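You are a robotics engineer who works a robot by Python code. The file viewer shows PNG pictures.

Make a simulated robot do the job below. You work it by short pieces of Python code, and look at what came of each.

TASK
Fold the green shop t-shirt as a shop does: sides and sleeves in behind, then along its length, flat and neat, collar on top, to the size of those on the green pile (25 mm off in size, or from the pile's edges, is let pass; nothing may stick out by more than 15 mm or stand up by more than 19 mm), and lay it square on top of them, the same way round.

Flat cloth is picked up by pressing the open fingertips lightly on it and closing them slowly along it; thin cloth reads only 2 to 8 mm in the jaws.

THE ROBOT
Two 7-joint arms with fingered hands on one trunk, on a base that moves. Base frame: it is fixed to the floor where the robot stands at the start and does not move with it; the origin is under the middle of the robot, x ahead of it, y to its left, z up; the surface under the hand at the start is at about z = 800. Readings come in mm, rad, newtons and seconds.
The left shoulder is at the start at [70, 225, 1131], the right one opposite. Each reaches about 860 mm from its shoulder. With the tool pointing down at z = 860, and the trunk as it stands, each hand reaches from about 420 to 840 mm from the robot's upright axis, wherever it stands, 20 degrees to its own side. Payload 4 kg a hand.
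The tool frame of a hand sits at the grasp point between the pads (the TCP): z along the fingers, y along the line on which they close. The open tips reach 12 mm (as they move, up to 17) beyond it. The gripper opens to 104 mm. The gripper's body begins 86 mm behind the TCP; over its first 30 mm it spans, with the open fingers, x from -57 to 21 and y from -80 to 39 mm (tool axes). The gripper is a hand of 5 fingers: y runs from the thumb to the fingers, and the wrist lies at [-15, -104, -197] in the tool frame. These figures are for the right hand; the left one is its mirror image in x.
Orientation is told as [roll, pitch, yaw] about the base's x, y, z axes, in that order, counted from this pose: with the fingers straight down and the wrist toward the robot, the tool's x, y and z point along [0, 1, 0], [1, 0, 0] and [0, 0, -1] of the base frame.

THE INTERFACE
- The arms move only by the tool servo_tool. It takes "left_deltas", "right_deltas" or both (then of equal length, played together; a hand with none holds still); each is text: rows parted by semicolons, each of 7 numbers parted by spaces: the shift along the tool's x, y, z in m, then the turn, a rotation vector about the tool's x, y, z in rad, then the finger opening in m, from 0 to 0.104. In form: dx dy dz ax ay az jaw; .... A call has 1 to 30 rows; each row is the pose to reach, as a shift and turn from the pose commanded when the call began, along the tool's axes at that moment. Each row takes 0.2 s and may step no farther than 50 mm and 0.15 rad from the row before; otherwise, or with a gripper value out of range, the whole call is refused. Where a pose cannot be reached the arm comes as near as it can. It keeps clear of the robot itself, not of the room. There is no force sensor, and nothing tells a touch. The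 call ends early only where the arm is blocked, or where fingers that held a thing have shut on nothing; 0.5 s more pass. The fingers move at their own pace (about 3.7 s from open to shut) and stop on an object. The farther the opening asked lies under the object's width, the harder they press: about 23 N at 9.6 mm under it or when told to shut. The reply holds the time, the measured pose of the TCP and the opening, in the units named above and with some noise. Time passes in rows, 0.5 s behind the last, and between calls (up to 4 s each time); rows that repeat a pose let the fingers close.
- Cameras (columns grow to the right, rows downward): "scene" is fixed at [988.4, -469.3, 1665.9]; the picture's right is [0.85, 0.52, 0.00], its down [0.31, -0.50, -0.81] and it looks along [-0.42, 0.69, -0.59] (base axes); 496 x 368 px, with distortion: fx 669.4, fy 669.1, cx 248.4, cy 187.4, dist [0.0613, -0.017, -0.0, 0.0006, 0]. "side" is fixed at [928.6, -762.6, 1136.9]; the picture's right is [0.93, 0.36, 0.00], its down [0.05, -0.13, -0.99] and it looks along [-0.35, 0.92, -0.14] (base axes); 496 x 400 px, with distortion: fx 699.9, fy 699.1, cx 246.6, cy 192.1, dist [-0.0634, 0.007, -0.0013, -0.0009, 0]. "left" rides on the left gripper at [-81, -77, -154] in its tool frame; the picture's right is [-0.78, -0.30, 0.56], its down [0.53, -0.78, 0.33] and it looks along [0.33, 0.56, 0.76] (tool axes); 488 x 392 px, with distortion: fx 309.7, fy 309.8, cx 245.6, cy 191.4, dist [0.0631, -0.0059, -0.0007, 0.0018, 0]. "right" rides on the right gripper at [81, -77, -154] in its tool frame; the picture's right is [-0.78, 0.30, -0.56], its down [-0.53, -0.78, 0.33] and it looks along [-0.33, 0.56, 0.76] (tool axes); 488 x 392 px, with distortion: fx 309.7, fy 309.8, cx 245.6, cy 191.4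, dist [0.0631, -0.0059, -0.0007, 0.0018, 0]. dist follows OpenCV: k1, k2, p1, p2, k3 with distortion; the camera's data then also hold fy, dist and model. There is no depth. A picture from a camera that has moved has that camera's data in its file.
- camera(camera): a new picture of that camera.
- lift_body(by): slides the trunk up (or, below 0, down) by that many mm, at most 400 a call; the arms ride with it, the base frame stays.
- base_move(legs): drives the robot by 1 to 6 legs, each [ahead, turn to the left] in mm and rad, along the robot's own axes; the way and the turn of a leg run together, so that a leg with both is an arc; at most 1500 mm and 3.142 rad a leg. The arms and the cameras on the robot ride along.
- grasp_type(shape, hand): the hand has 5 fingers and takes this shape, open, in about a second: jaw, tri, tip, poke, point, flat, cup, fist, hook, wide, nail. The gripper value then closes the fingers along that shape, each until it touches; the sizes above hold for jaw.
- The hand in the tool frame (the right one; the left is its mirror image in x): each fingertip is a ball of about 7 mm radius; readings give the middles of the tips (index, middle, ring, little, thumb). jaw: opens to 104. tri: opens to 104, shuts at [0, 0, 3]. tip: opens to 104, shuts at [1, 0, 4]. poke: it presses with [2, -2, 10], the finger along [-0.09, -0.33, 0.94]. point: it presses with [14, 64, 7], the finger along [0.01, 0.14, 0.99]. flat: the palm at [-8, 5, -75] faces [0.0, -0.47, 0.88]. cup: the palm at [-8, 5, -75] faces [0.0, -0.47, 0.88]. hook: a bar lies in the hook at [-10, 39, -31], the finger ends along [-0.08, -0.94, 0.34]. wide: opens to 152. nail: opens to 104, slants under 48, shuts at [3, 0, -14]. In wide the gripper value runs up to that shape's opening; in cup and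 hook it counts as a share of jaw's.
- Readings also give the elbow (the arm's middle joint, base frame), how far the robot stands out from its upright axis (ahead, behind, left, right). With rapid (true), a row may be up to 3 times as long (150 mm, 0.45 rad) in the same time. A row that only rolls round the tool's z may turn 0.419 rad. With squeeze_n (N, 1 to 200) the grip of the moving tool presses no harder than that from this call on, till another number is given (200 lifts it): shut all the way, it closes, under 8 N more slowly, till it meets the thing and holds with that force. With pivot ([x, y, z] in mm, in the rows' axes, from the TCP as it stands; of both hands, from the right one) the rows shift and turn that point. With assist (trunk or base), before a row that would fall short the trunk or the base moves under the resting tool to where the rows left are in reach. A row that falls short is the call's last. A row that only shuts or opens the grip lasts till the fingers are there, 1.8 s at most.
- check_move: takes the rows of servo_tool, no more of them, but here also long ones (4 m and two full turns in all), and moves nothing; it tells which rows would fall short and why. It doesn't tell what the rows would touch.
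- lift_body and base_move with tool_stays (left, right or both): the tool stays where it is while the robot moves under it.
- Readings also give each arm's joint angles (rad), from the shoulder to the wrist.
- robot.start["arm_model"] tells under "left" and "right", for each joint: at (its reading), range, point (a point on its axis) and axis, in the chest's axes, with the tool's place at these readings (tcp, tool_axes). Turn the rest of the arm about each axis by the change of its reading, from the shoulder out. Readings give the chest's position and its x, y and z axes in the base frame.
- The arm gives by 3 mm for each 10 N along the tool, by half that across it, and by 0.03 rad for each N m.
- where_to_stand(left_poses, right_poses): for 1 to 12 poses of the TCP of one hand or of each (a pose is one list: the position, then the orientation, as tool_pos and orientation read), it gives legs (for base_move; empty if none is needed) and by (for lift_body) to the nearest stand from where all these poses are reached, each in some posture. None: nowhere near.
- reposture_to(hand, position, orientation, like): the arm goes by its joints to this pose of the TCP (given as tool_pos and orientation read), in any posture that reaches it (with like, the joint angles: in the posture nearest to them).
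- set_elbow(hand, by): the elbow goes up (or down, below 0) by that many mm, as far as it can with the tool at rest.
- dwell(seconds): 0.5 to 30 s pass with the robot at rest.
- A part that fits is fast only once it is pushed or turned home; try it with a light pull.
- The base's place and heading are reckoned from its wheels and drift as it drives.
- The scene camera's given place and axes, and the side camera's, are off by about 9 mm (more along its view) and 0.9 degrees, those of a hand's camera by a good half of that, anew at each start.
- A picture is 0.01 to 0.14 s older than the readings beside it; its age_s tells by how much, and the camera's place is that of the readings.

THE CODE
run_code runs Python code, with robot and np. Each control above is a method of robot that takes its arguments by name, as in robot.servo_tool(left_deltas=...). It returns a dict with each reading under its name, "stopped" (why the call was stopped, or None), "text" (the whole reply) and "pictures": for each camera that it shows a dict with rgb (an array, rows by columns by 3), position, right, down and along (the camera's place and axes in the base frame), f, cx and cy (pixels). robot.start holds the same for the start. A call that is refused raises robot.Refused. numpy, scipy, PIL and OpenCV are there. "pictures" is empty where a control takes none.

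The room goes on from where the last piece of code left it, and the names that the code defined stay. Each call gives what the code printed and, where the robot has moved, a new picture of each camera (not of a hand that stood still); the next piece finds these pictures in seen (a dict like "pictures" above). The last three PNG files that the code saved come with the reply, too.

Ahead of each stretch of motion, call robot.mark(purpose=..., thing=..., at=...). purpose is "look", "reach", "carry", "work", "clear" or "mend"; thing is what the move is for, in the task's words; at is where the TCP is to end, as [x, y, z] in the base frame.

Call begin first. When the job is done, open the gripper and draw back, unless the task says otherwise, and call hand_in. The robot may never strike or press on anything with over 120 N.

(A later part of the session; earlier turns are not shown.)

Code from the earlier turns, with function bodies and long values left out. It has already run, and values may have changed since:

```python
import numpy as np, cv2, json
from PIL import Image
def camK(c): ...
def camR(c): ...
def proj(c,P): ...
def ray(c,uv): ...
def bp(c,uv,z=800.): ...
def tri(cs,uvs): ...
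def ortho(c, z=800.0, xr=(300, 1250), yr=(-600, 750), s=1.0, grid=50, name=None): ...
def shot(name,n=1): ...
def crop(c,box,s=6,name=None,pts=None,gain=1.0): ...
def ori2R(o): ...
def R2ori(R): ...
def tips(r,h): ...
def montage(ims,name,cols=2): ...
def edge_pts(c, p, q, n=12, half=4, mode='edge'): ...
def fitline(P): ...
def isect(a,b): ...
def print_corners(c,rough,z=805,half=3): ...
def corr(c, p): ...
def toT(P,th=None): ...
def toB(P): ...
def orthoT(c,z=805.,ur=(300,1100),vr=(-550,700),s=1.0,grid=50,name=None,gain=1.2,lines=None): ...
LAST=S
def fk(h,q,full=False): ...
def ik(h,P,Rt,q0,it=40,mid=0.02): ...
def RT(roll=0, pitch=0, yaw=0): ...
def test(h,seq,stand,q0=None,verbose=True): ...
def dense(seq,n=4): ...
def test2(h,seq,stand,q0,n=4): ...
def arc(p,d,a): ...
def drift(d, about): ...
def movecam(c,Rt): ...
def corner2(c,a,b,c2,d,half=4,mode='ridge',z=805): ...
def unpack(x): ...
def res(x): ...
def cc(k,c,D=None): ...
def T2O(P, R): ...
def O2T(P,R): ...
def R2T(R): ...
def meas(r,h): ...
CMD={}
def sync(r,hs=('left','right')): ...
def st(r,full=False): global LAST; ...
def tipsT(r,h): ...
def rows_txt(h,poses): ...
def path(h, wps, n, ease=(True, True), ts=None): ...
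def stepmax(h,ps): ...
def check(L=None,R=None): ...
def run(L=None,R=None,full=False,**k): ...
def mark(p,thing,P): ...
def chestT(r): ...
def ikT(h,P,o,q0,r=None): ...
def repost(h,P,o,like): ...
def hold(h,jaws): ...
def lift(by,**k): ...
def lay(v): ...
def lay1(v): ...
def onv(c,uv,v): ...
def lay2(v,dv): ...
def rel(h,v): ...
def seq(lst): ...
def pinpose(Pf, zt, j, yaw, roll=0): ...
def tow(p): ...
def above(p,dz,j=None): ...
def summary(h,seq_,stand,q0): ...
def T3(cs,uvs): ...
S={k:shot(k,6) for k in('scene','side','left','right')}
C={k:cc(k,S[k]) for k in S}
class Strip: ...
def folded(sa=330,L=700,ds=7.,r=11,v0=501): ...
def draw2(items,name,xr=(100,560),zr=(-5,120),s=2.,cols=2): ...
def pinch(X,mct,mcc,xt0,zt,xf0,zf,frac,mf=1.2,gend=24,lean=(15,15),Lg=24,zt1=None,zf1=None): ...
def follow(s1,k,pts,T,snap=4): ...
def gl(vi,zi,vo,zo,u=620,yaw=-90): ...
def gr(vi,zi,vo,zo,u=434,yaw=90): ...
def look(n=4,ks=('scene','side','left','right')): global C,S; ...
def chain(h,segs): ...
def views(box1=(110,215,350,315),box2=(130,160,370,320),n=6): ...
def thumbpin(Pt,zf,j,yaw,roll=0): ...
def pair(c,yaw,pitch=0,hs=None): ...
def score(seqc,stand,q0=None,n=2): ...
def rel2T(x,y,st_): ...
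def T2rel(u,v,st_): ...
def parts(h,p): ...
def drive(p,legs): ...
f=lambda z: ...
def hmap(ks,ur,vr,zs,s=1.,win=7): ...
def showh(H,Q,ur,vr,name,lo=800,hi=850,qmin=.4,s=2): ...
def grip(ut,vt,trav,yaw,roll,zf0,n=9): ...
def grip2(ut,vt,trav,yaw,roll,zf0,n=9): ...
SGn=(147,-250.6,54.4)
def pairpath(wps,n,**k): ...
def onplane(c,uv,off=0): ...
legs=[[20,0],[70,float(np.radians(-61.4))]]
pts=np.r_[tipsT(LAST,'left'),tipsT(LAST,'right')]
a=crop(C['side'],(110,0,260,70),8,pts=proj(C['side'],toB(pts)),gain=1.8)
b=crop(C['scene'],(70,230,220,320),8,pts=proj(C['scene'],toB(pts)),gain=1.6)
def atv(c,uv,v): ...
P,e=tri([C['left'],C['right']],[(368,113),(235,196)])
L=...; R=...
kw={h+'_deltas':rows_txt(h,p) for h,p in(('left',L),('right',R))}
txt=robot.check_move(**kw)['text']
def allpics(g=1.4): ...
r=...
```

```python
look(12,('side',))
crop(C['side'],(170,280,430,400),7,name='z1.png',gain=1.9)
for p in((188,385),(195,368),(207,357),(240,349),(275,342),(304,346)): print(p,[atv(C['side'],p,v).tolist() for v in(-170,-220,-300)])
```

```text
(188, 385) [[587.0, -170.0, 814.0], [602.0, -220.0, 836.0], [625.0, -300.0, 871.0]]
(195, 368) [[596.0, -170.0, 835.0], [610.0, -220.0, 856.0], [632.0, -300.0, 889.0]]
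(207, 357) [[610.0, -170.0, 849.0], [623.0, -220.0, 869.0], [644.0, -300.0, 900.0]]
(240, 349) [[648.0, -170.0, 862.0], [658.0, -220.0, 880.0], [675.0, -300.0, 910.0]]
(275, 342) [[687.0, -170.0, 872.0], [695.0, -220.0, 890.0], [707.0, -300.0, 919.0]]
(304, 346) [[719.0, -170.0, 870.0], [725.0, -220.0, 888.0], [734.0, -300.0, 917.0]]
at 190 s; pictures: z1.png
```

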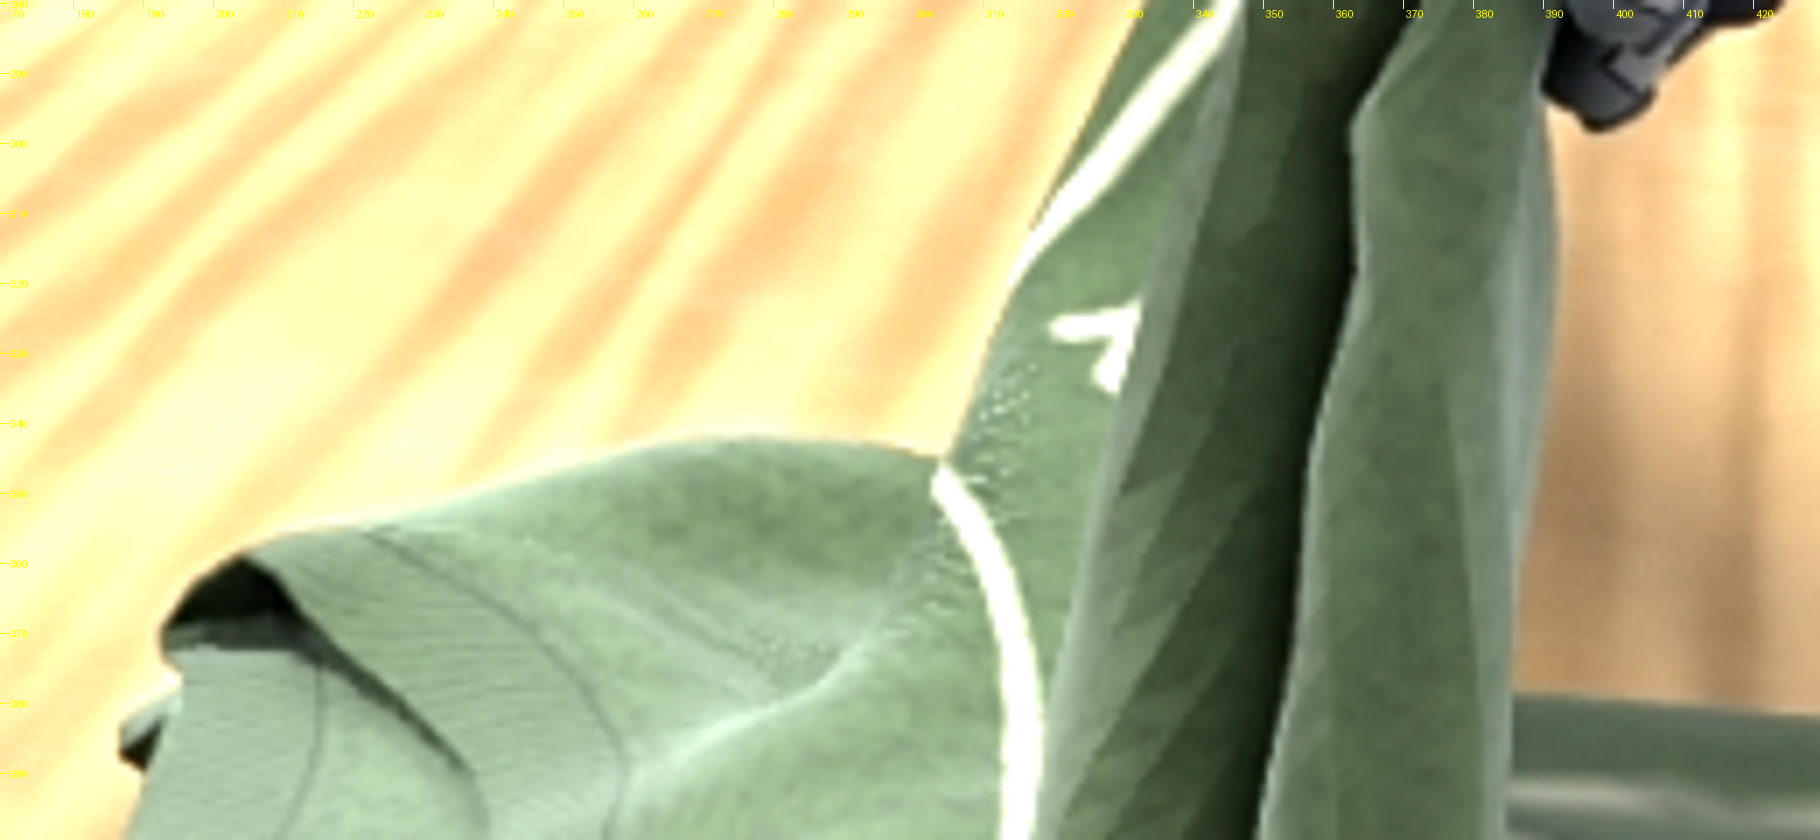

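```python
L,R=pairpath([((848,-294,961),2.2,2,0),((915,-292,890),2.4,0,0),((939,-291,859),2.5,-2,0)],11,ease=(True,True))
kw={h+'_deltas':rows_txt(h,p) for h,p in(('left',L),('right',R))}
txt=robot.check_move(**kw)['text']; print(txt[:30],stepmax('left',L),stepmax('right',R))
if txt.startswith('every row'):
    r=run(L,R,full=True); look(8); allpics()
    for h in('left','right'): print(tipsT(r,h).round(1))
    montage([orthoT(C[k],845,(700,1080),(-540,-60),1.9,gain=1.4) for k in('left','right')],'ortho.png',cols=2)
    crop(C['side'],(170,300,496,400),6,name='z1.png',gain=1.9)
```

```text
every row is in reach
left fin (np.float64(26.223659597870213), np.float64(0.014669049153469152)) (np.float64(26.33505631395018), np.float64(0.014666358303464615))
t 192.5 stopped None chest [ 219.5 -206.7 1142. ] hd -7.0
  left [ 932.7 -195.2  861.1] [-4.1 -1.8 -7.7] gap 11.8 meas-cmd [-2.2 -0.1  2.1] q [ 1.49  0.4  -1.7   1.19  1.09 -0.95  1.01]
    tips [[-6.6, 13.0, 4.7], [10.6, 12.1, 2.5], [27.5, 8.2, 1.1], [43.1, 9.7, -11.4], [-3.9, -6.3, 0.1]]
  right [ 941.3 -386.5  861.5] [ 4.1 -1.7 12.6] gap 6.7 meas-cmd [-1.9  0.5  2.5] q [ 1.32  0.28 -1.3   0.87  1.18 -0.95  0.27]
    tips [[7.2, 12.2, 5.2], [-10.7, 11.1, 3.6], [-27.9, 6.3, 0.7], [-43.7, 7.4, -11.7], [0.1, -7.6, 1.9]]
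[[ 944.5 -203.8  856.5]
 [ 945.9 -186.5  857.5]
 [ 944.4 -169.2  857.8]
 [ 948.4 -153.2  869.1]
 [ 925.9 -198.3  861.5]]
[[ 951.4 -376.5  856.5]
 [ 954.3 -394.2  856.8]
 [ 953.4 -412.2  858.6]
 [ 958.4 -428.2  869.8]
 [ 933.8 -387.9  859.8]]
at 192 s; pictures: scene, right, left, side, all.png, ortho.png, z1.png
```

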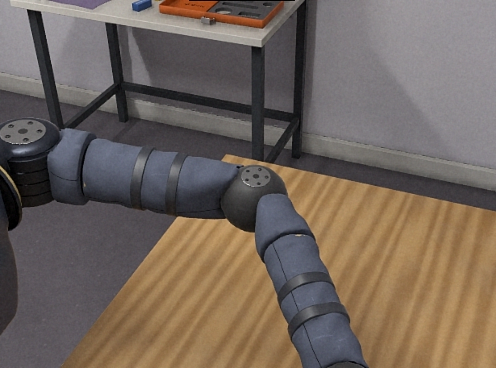

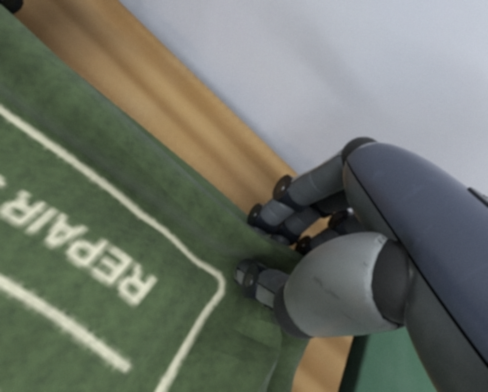

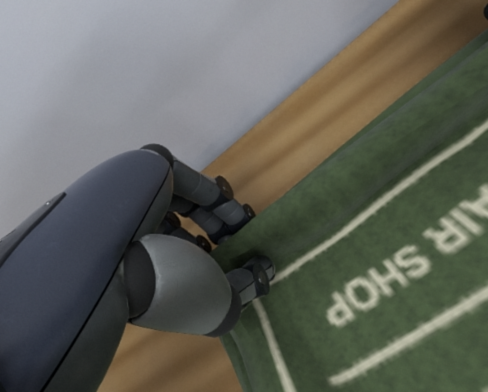

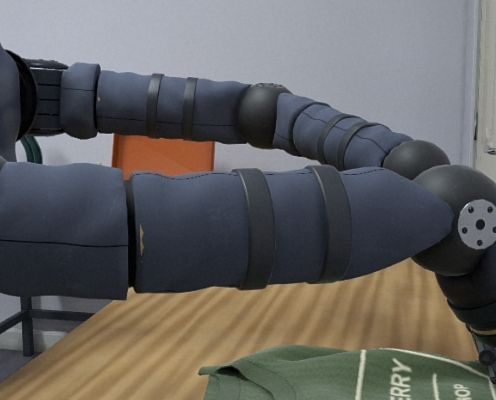

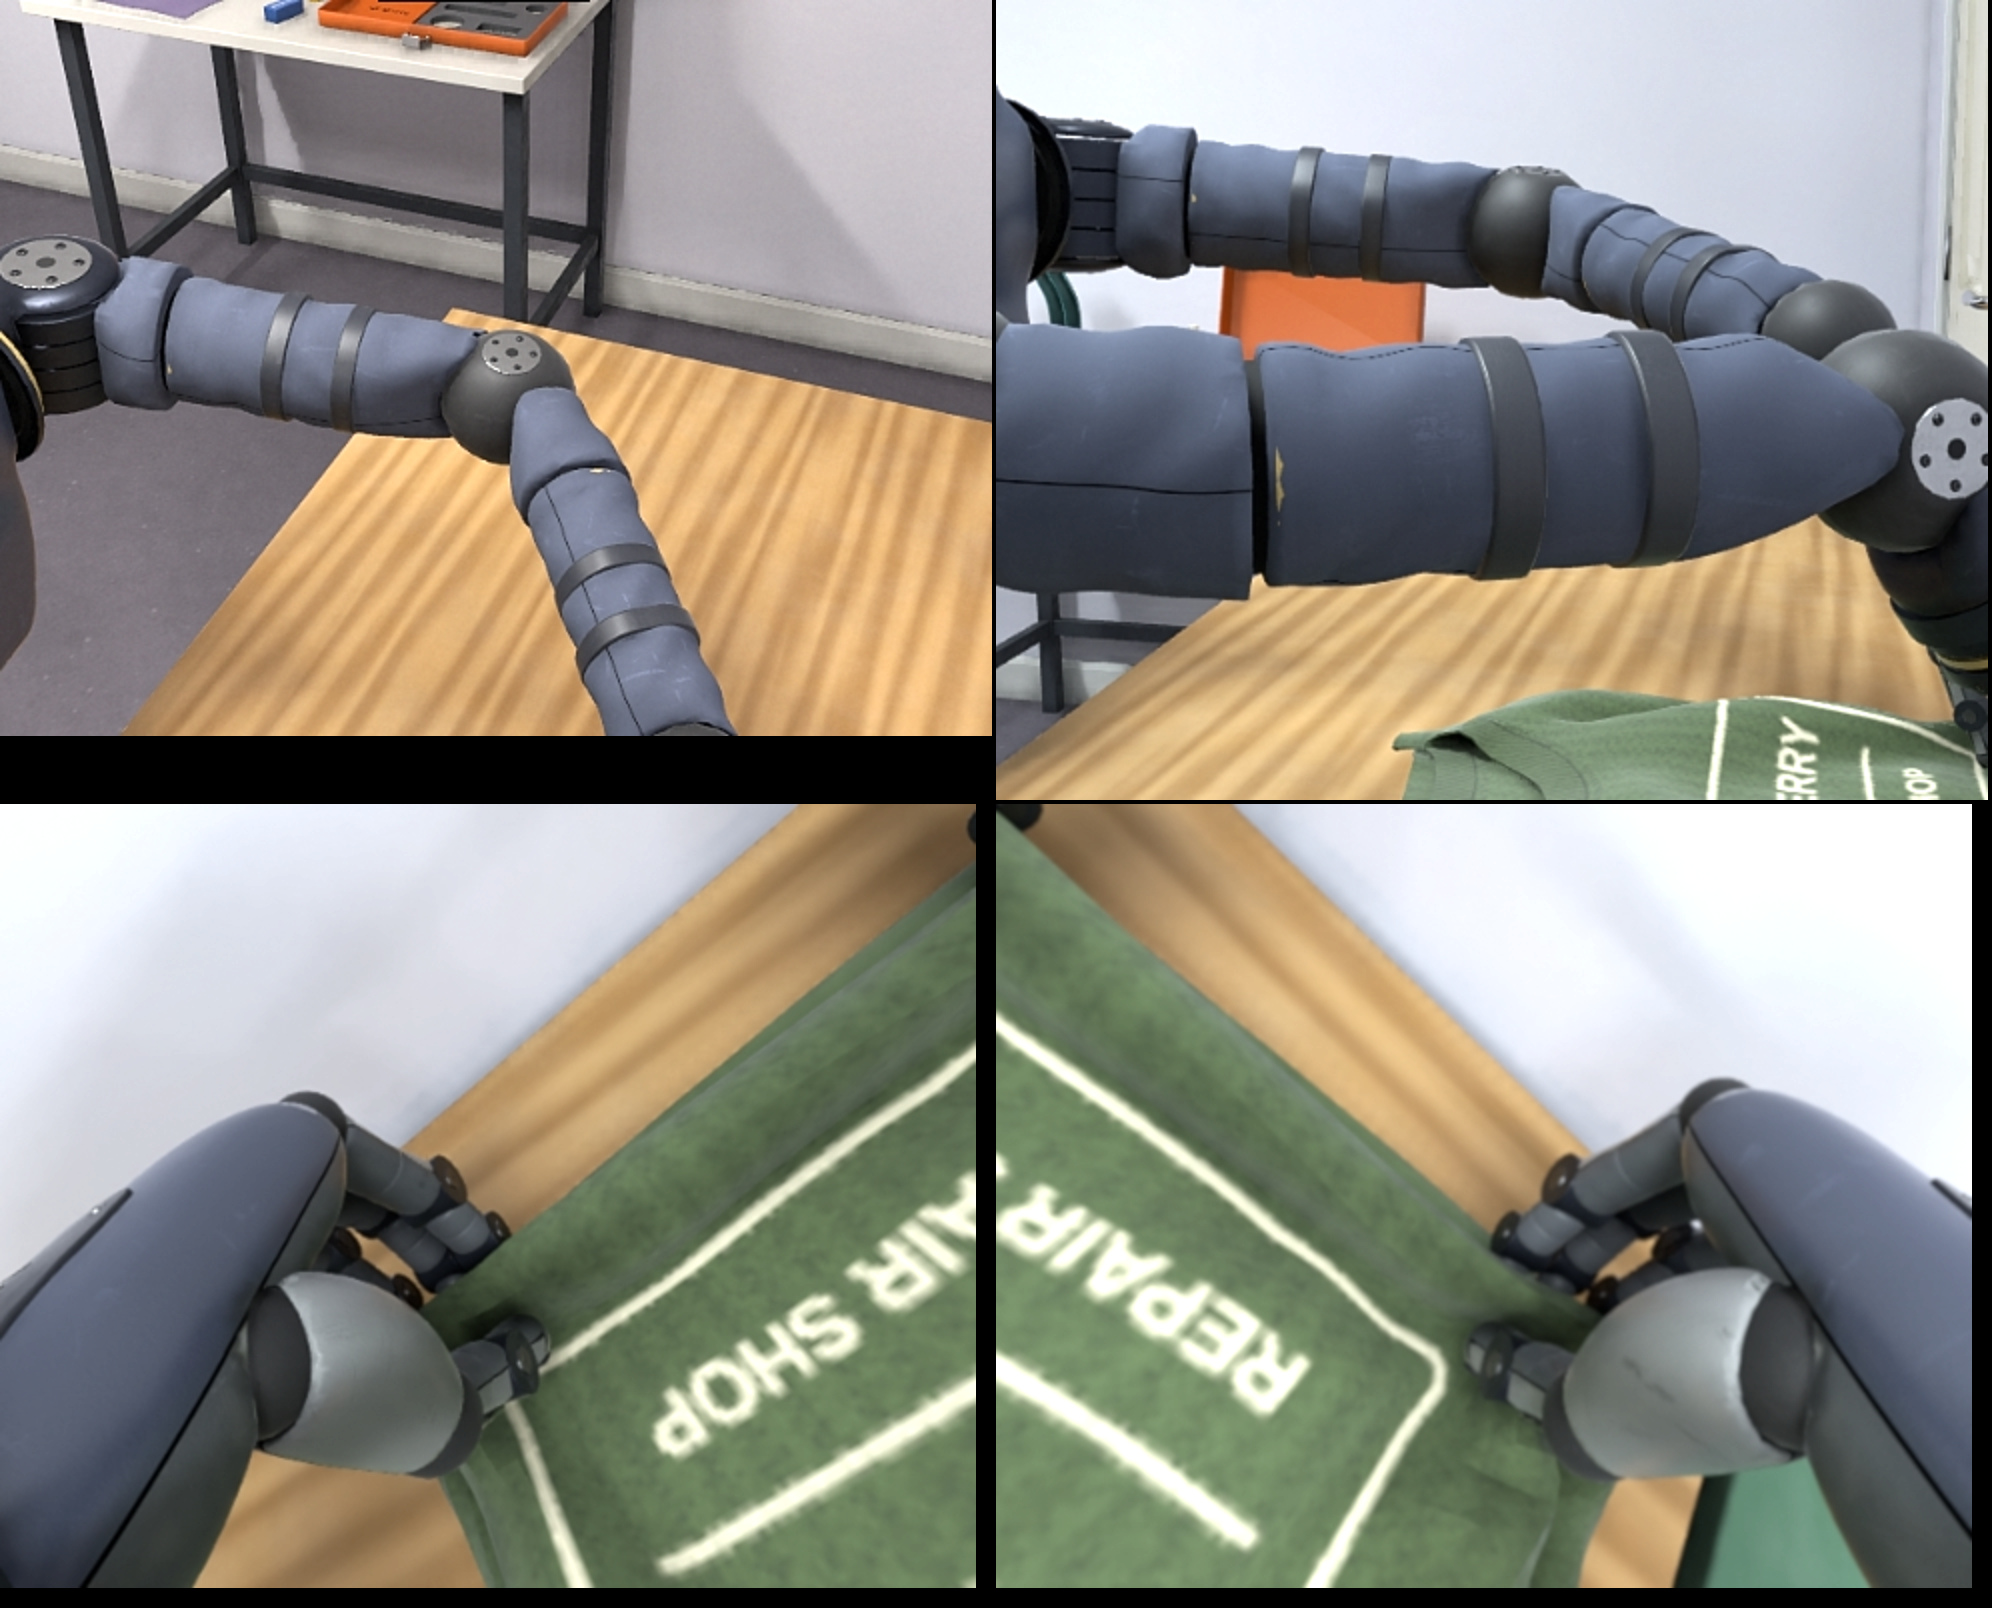

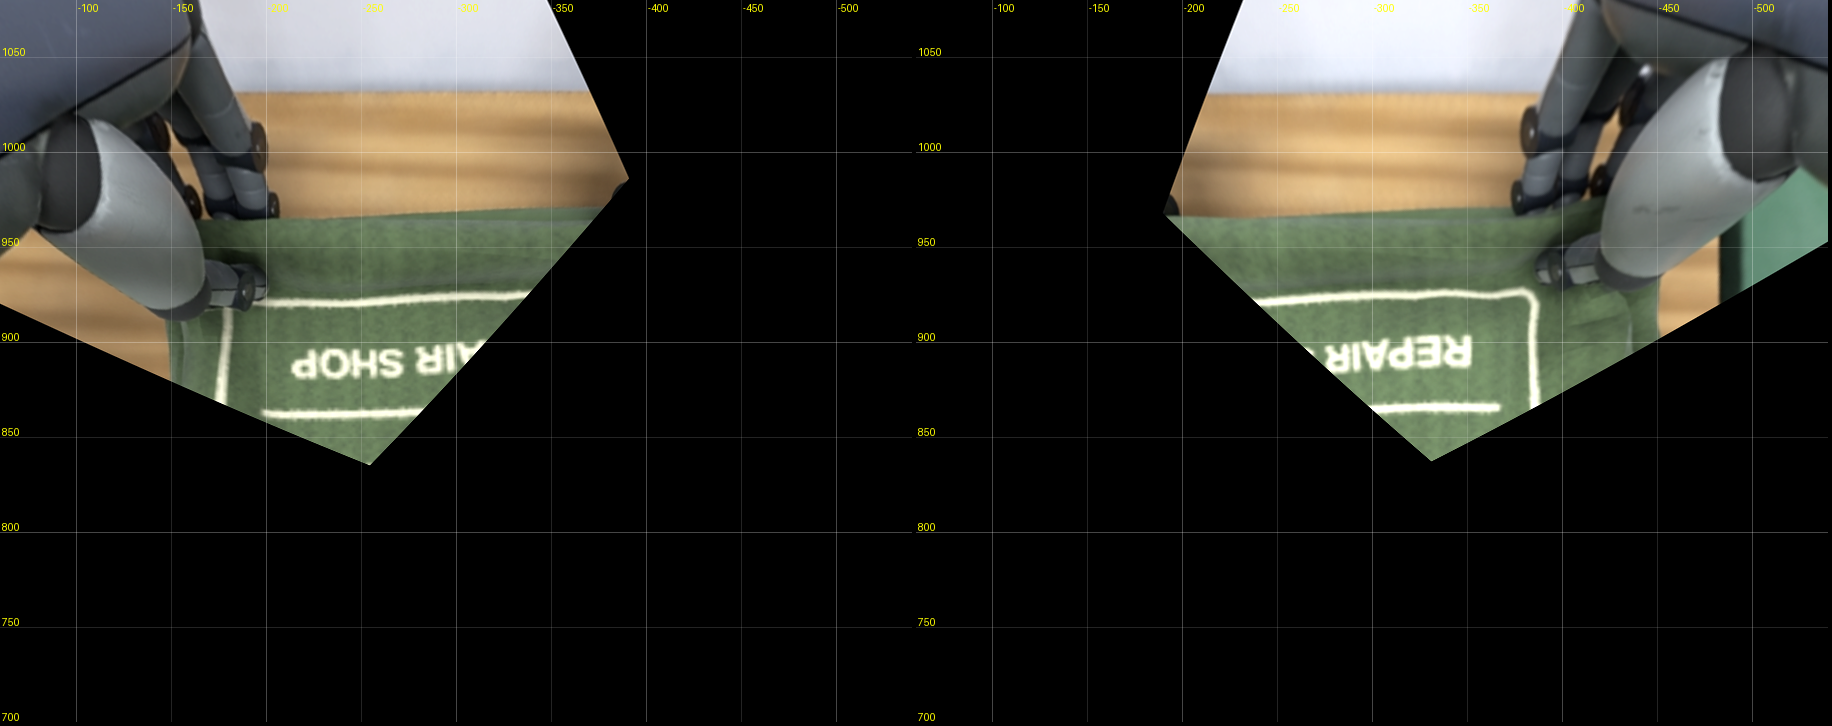

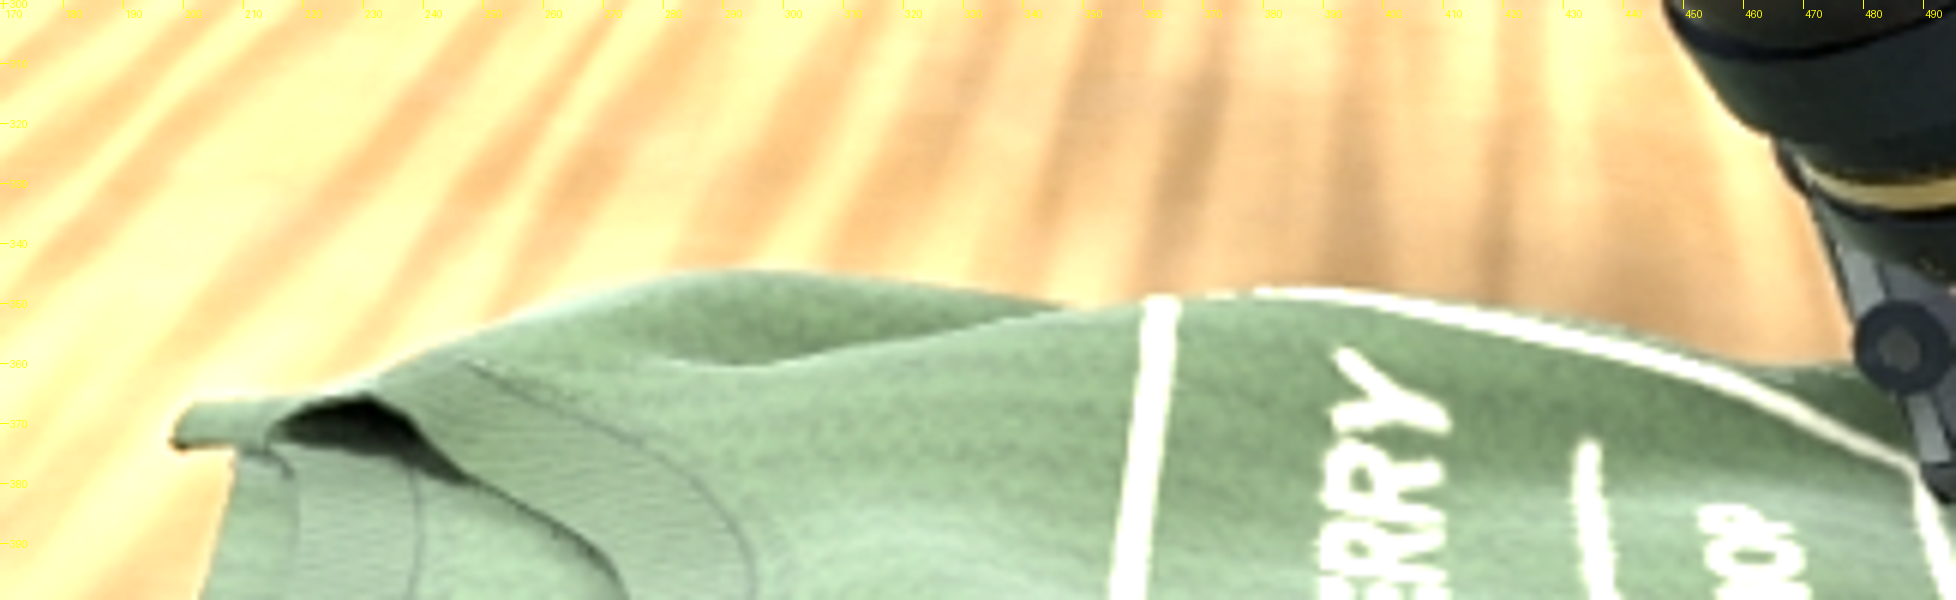

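```python
ur,vr=(800,1000),(-470,-120)
H,Q=hmap(['left','right'],ur,vr,np.arange(820,890,1.5),win=6); showh(H,Q,ur,vr,'h.png',lo=830,hi=885,s=3)
T3(['side','left'],[(434.5,373),(332,381)])
T3(['side','left'],[(456,385),(332,318)])
for p in((198,372),(214,373),(231,366),(295,345),(363,349),(385,348),(440,358)): print(p,[atv(C['side'],p,v).tolist() for v in(-160,-190,-220)])
```

```text
[ 859.2 -204.1  862.2] [[3.1, 0.3], [3.7, 8.0]]
[ 880.2 -218.2  857.2] [[4.1, -0.2], [4.7, 7.9]]
(198, 372) [[596.0, -160.0, 826.0], [605.0, -190.0, 839.0], [613.0, -220.0, 852.0]]
(214, 373) [[615.0, -160.0, 827.0], [623.0, -190.0, 839.0], [630.0, -220.0, 852.0]]
(231, 366) [[635.0, -160.0, 837.0], [642.0, -190.0, 849.0], [649.0, -220.0, 861.0]]
(295, 345) [[708.0, -160.0, 867.0], [712.0, -190.0, 878.0], [715.0, -220.0, 889.0]]
(363, 349) [[783.0, -160.0, 867.0], [783.0, -190.0, 878.0], [784.0, -220.0, 889.0]]
(385, 348) [[806.0, -160.0, 870.0], [806.0, -190.0, 881.0], [806.0, -220.0, 891.0]]
(440, 358) [[865.0, -160.0, 862.0], [862.0, -190.0, 873.0], [859.0, -220.0, 884.0]]
at 192 s; pictures: h.png
```

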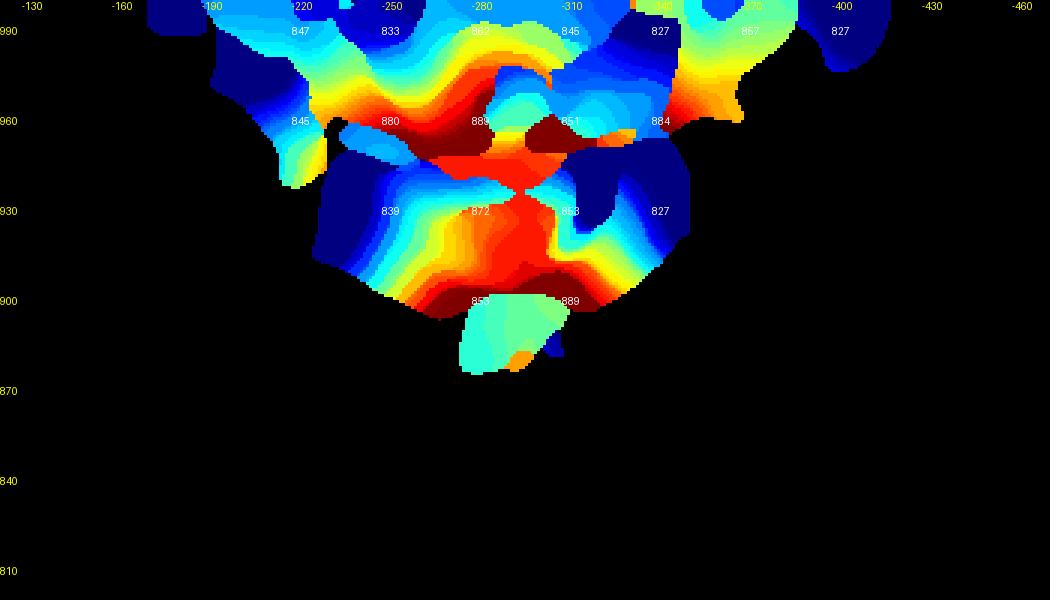

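```python
def opn(h,js,dz):
    P,Rm,_=CMD[h]; return [(P+Rm@np.array([0,max(j-7,0)/2-1,0])+[0,0,z],Rm,j) for j,z in zip(js,dz)]
oL=opn('left',[14,20,25,30],[2,3,6,14]); oR=opn('right',[14,20,25,30],[2,3,6,14])
keep=dict(CMD); CMD['left']=list(oL[-1]); CMD['right']=list(oR[-1])
L,R=pairpath([((945,-291,915),2.5,-2,34),((850,-294,990),2,-4,45),((610,-300,1030),2,-8,60)],16,ease=(False,True))
CMD.update(keep); L=oL+L; R=oR+R
check(L,R)
for h,ps in(('left',L),('right',R)):
    o=test(h,[(p[0],R2T(p[1])) for p in ps],(220,-206.7,-7,1142),LAST[h+'_joint angles'],False); print([round(float(x[3]),2) for x in o],o[-1][0].round(2),o[-1][4].round())
```

```text
left 20 rows, max step 31.1 mm 0.011 rad
right 20 rows, max step 31.4 mm 0.011 rad
every row is in reach
left fingertips at the last pose, as now bent (base frame): [[650.0, -104.0, 1025.0], [647.0, -88.0, 1025.0], [643.0, -70.0, 1026.0], [645.0, -54.0, 1038.0], [630.0, -103.0, 1030.0]]
right fingertips at the last pose, as now bent (base frame): [[682.0, -275.0, 1024.0], [688.0, -292.0, 1024.0], [691.0, -310.0, 1026.0], [698.0, -324.0, 1038.0], [667.0, -288.0, 1029.0]]
[0.79, 0.77, 0.76, 0.76, 0.77, 0.79, 0.74, 0.68, 0.65, 0.63, 0.61, 0.6, 0.58, 0.56, 0.47, 0.39, 0.32, 0.26, 0.22, 0.2] [ 2.03  0.58 -1.65  2.31  1.46 -1.46  1.77] [ 592.  139. 1269.]
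[0.66, 0.65, 0.63, 0.62, 0.65, 0.68, 0.74, 0.78, 0.74, 0.72, 0.7, 0.69, 0.68, 0.66, 0.56, 0.46, 0.36, 0.29, 0.24, 0.22] [ 1.8   0.97 -1.46  2.3   1.47 -1.39  1.06] [ 425. -722. 1191.]
at 192 s; pictures: scene, side
```

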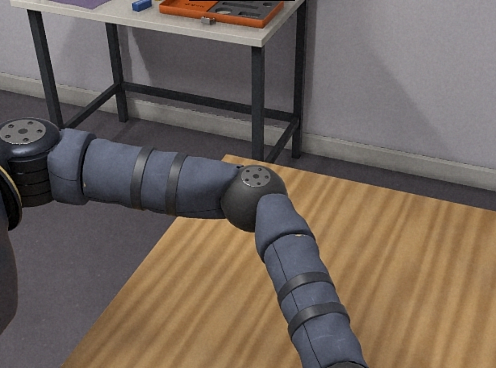

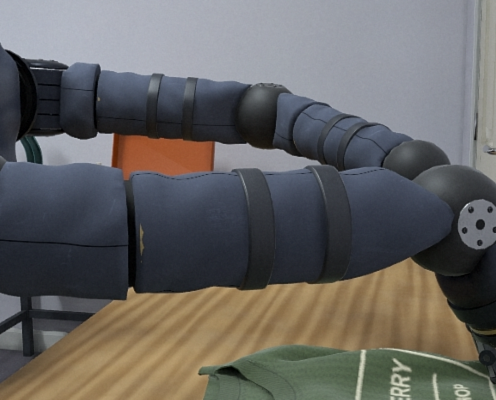

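```python
mark('clear','green t-shirt',L[-1][0])
r=run(L,R); look(12); allpics()
ur,vr=(560,1020),(-500,-100)
H,Q=hmap(['left','right'],ur,vr,np.arange(795,900,1.5),win=6)
showh(H,Q,ur,vr,'h.png',lo=830,hi=890,s=3)
montage([orthoT(C[k],850,ur,vr,2.2,gain=1.5) for k in('left','right')],'ortho.png',cols=2)
```

```text
t 197.0 stopped None chest [ 221.  -206.8 1142.3] hd -7.0
  left [ 606.4 -203.7 1030.4] [-4.  -7.6 -7.7] gap 59.9 meas-cmd [-0.3  0.4  0.4] q [ 1.92  0.58 -1.53  2.33  1.42 -1.57  1.77]
  right [ 613.1 -395.7 1030.3] [ 3.8 -7.8 11.9] gap 57.7 meas-cmd [-0.3  0.3  0.3] q [ 1.54  0.93 -1.16  2.3   1.4  -1.56  1.04]
at 197 s; pictures: scene, right, left, side, all.png, h.png, ortho.png
```

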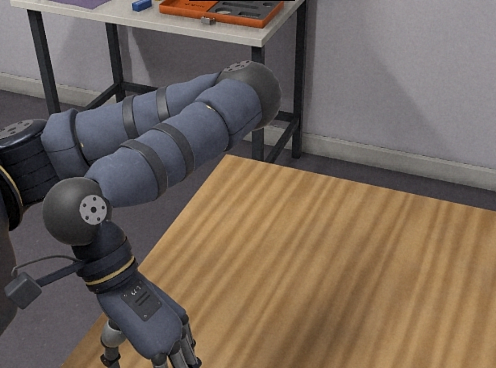

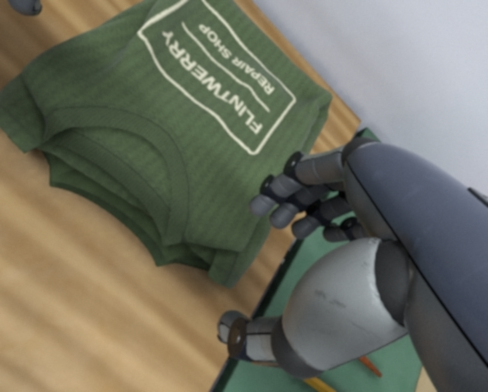

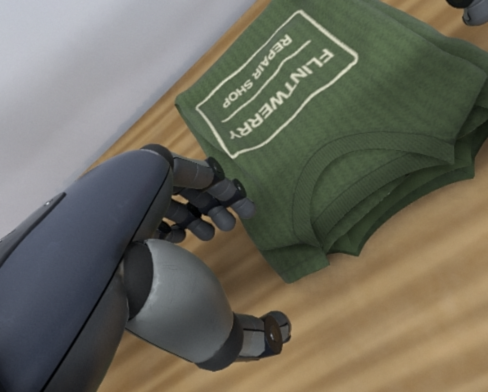

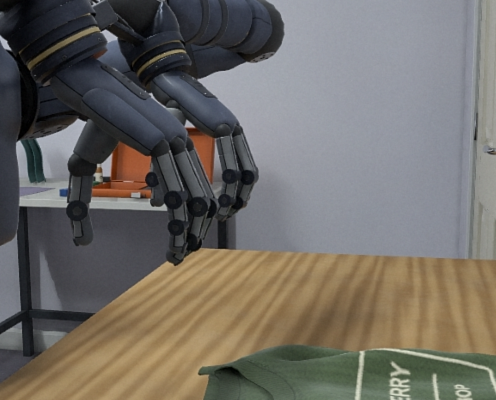

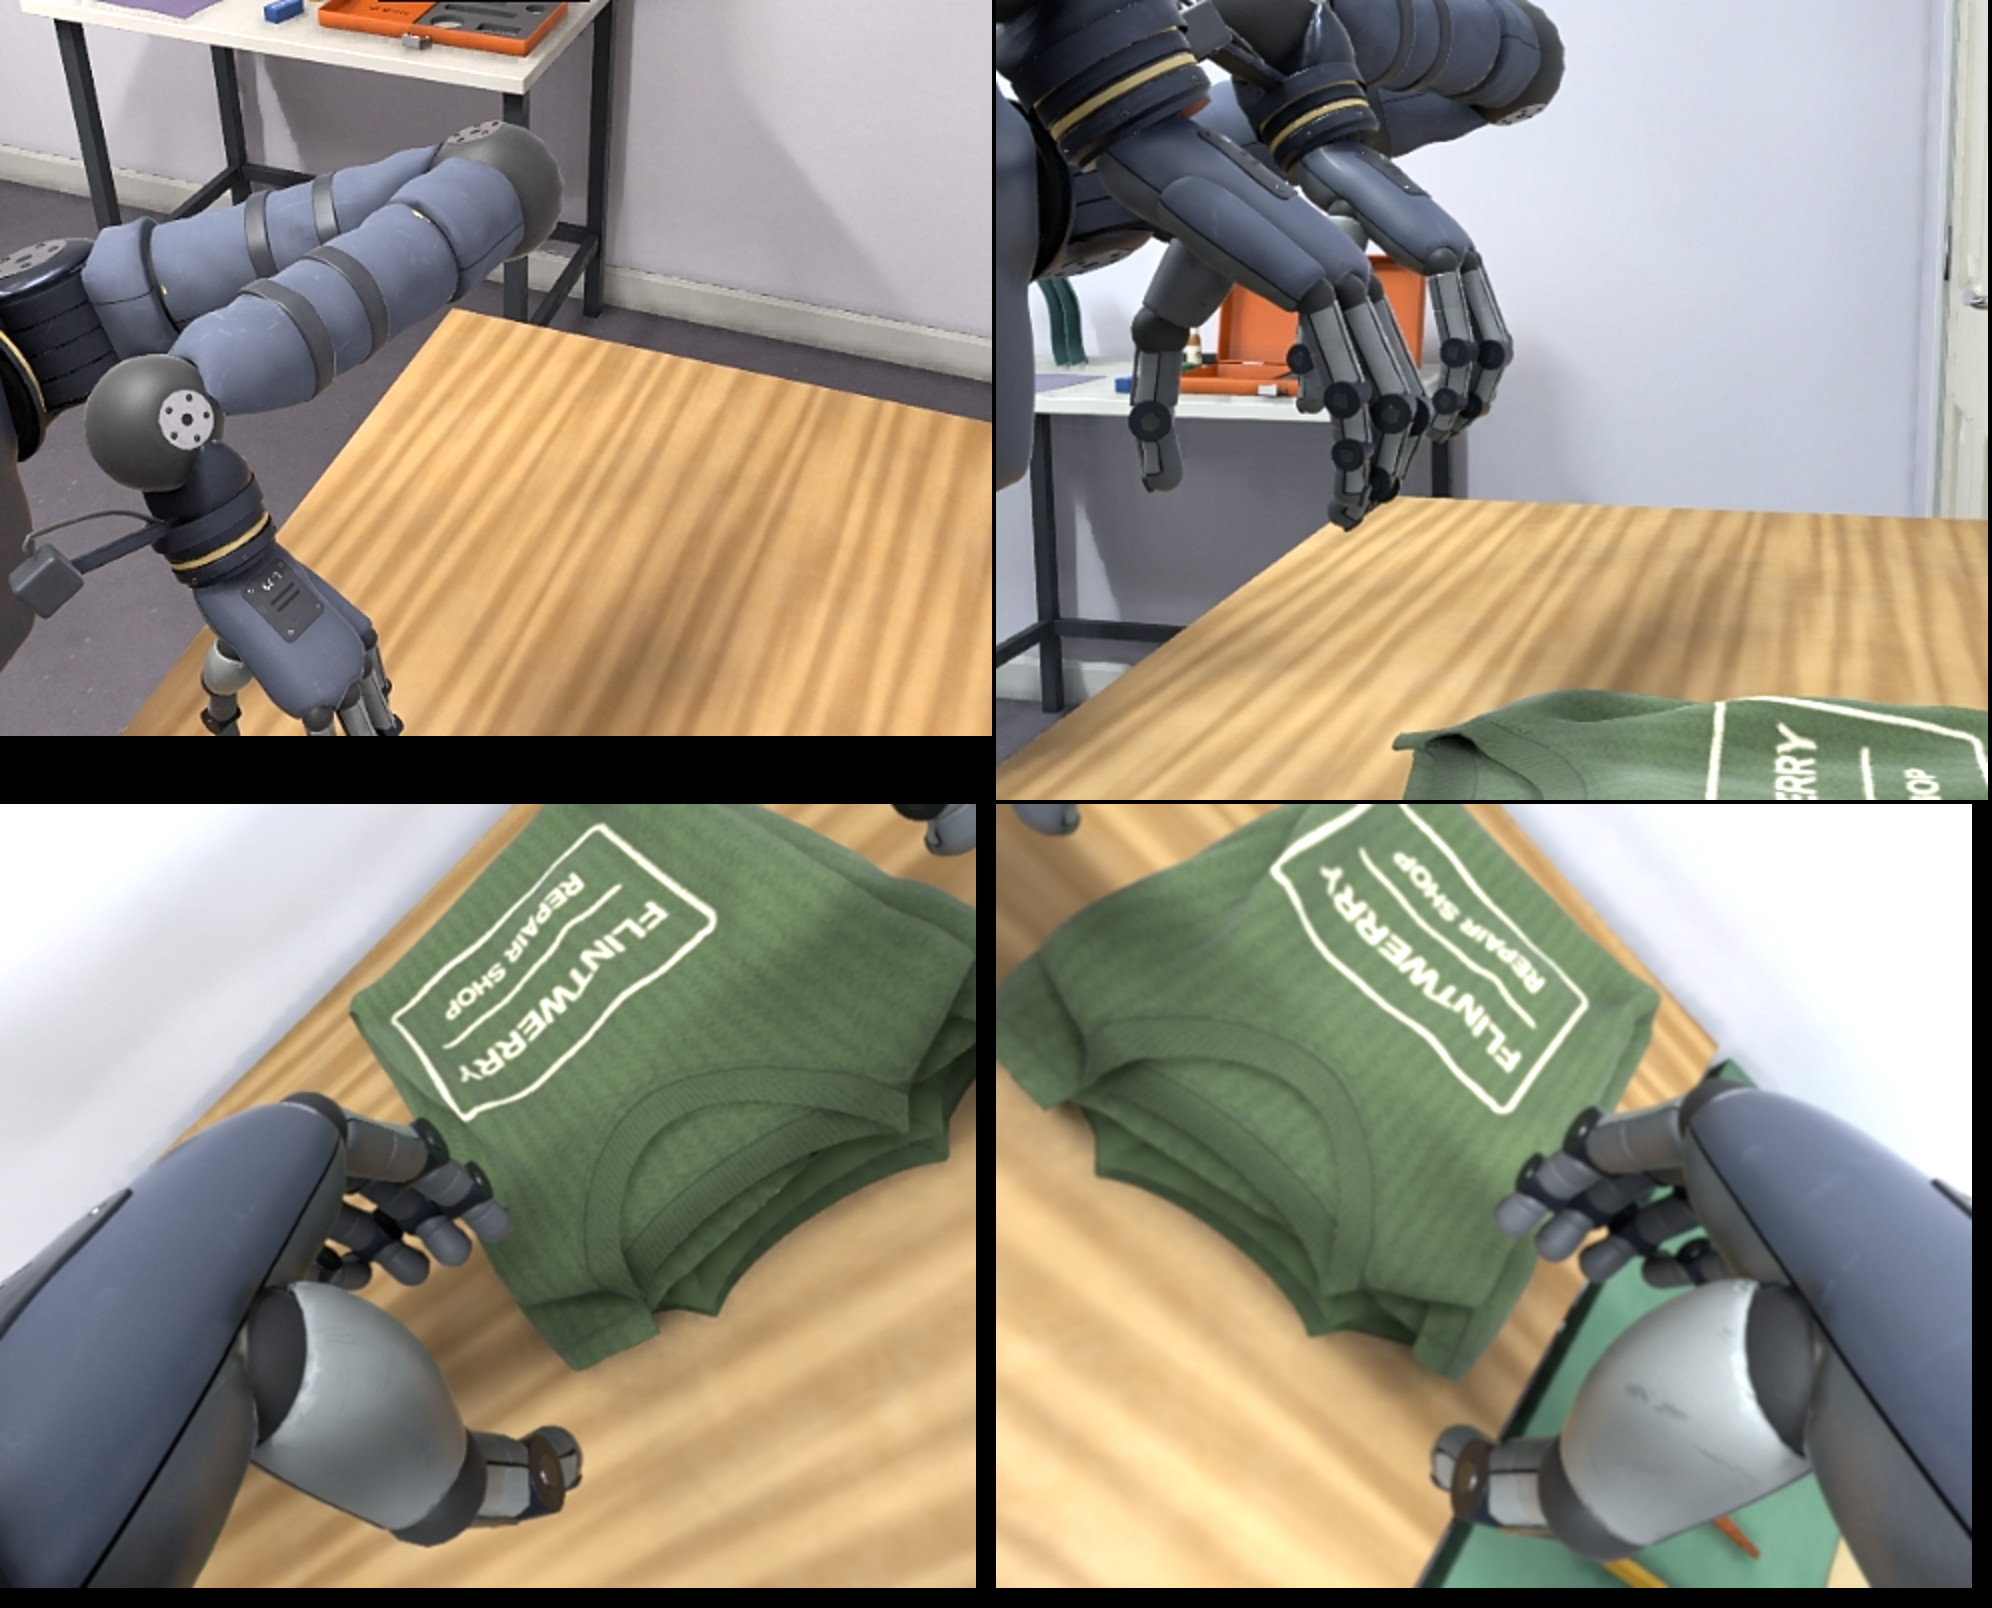

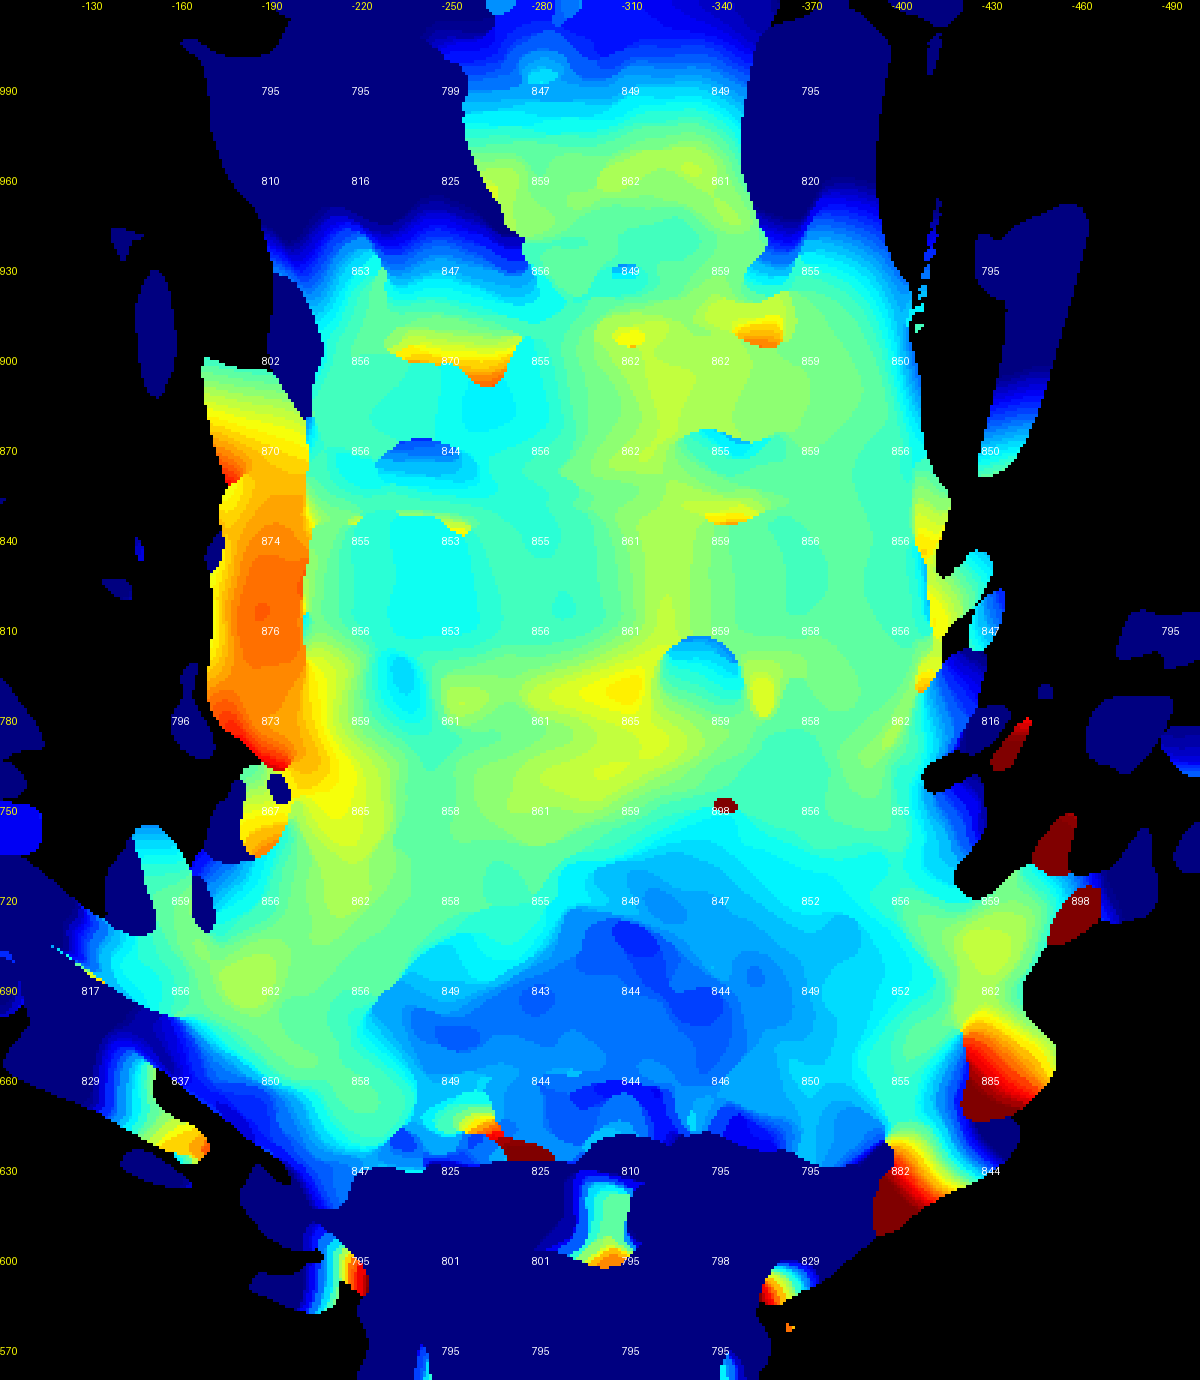

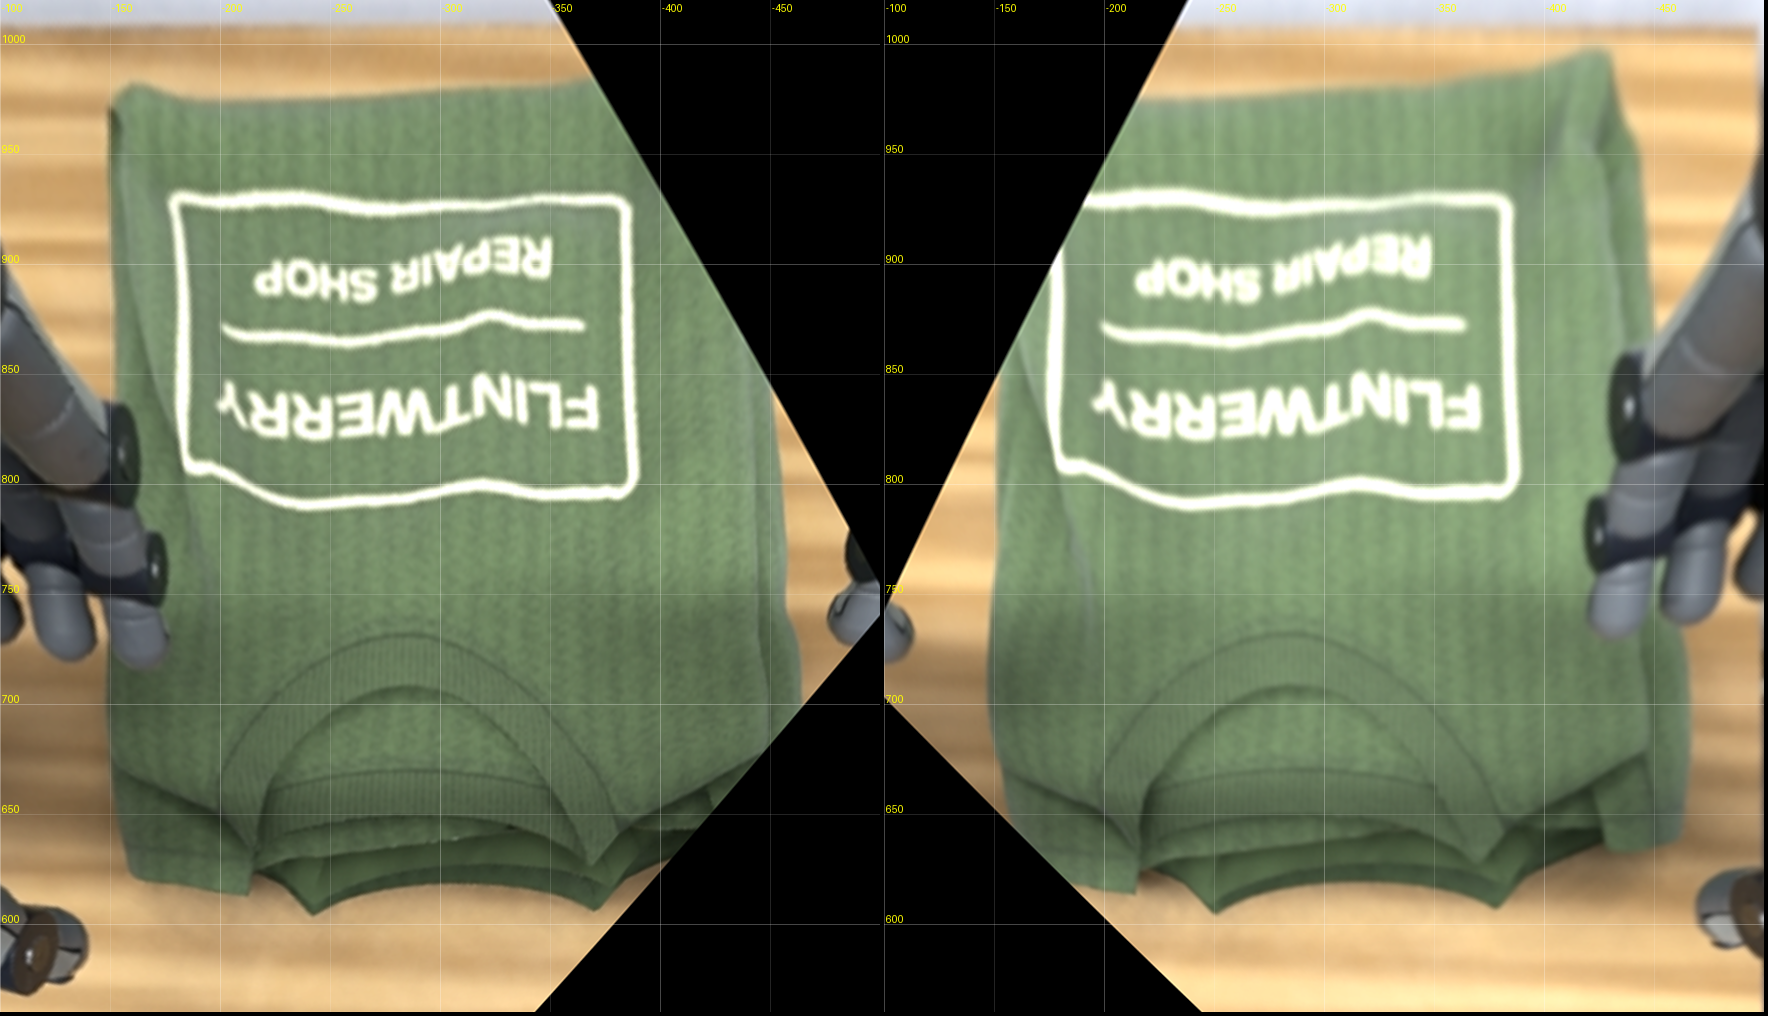

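```python
S10=dict(S); C10=dict(C)
montage([crop(C['right'],(130,190,290,300),7,gain=2.2),crop(C['left'],(240,190,400,300),7,gain=2.4)],'z1.png',cols=1)
montage([crop(C['right'],(0,60,160,200),7,gain=2.4),crop(C['left'],(380,20,488,190),6,gain=2.4)],'z2.png',cols=2)
montage([crop(C['right'],(240,60,350,180),7,gain=2.0),crop(C['left'],(160,70,270,190),7,gain=2.2)],'z3.png',cols=2)
```

```text
at 197 s; pictures: z1.png, z3.png
```

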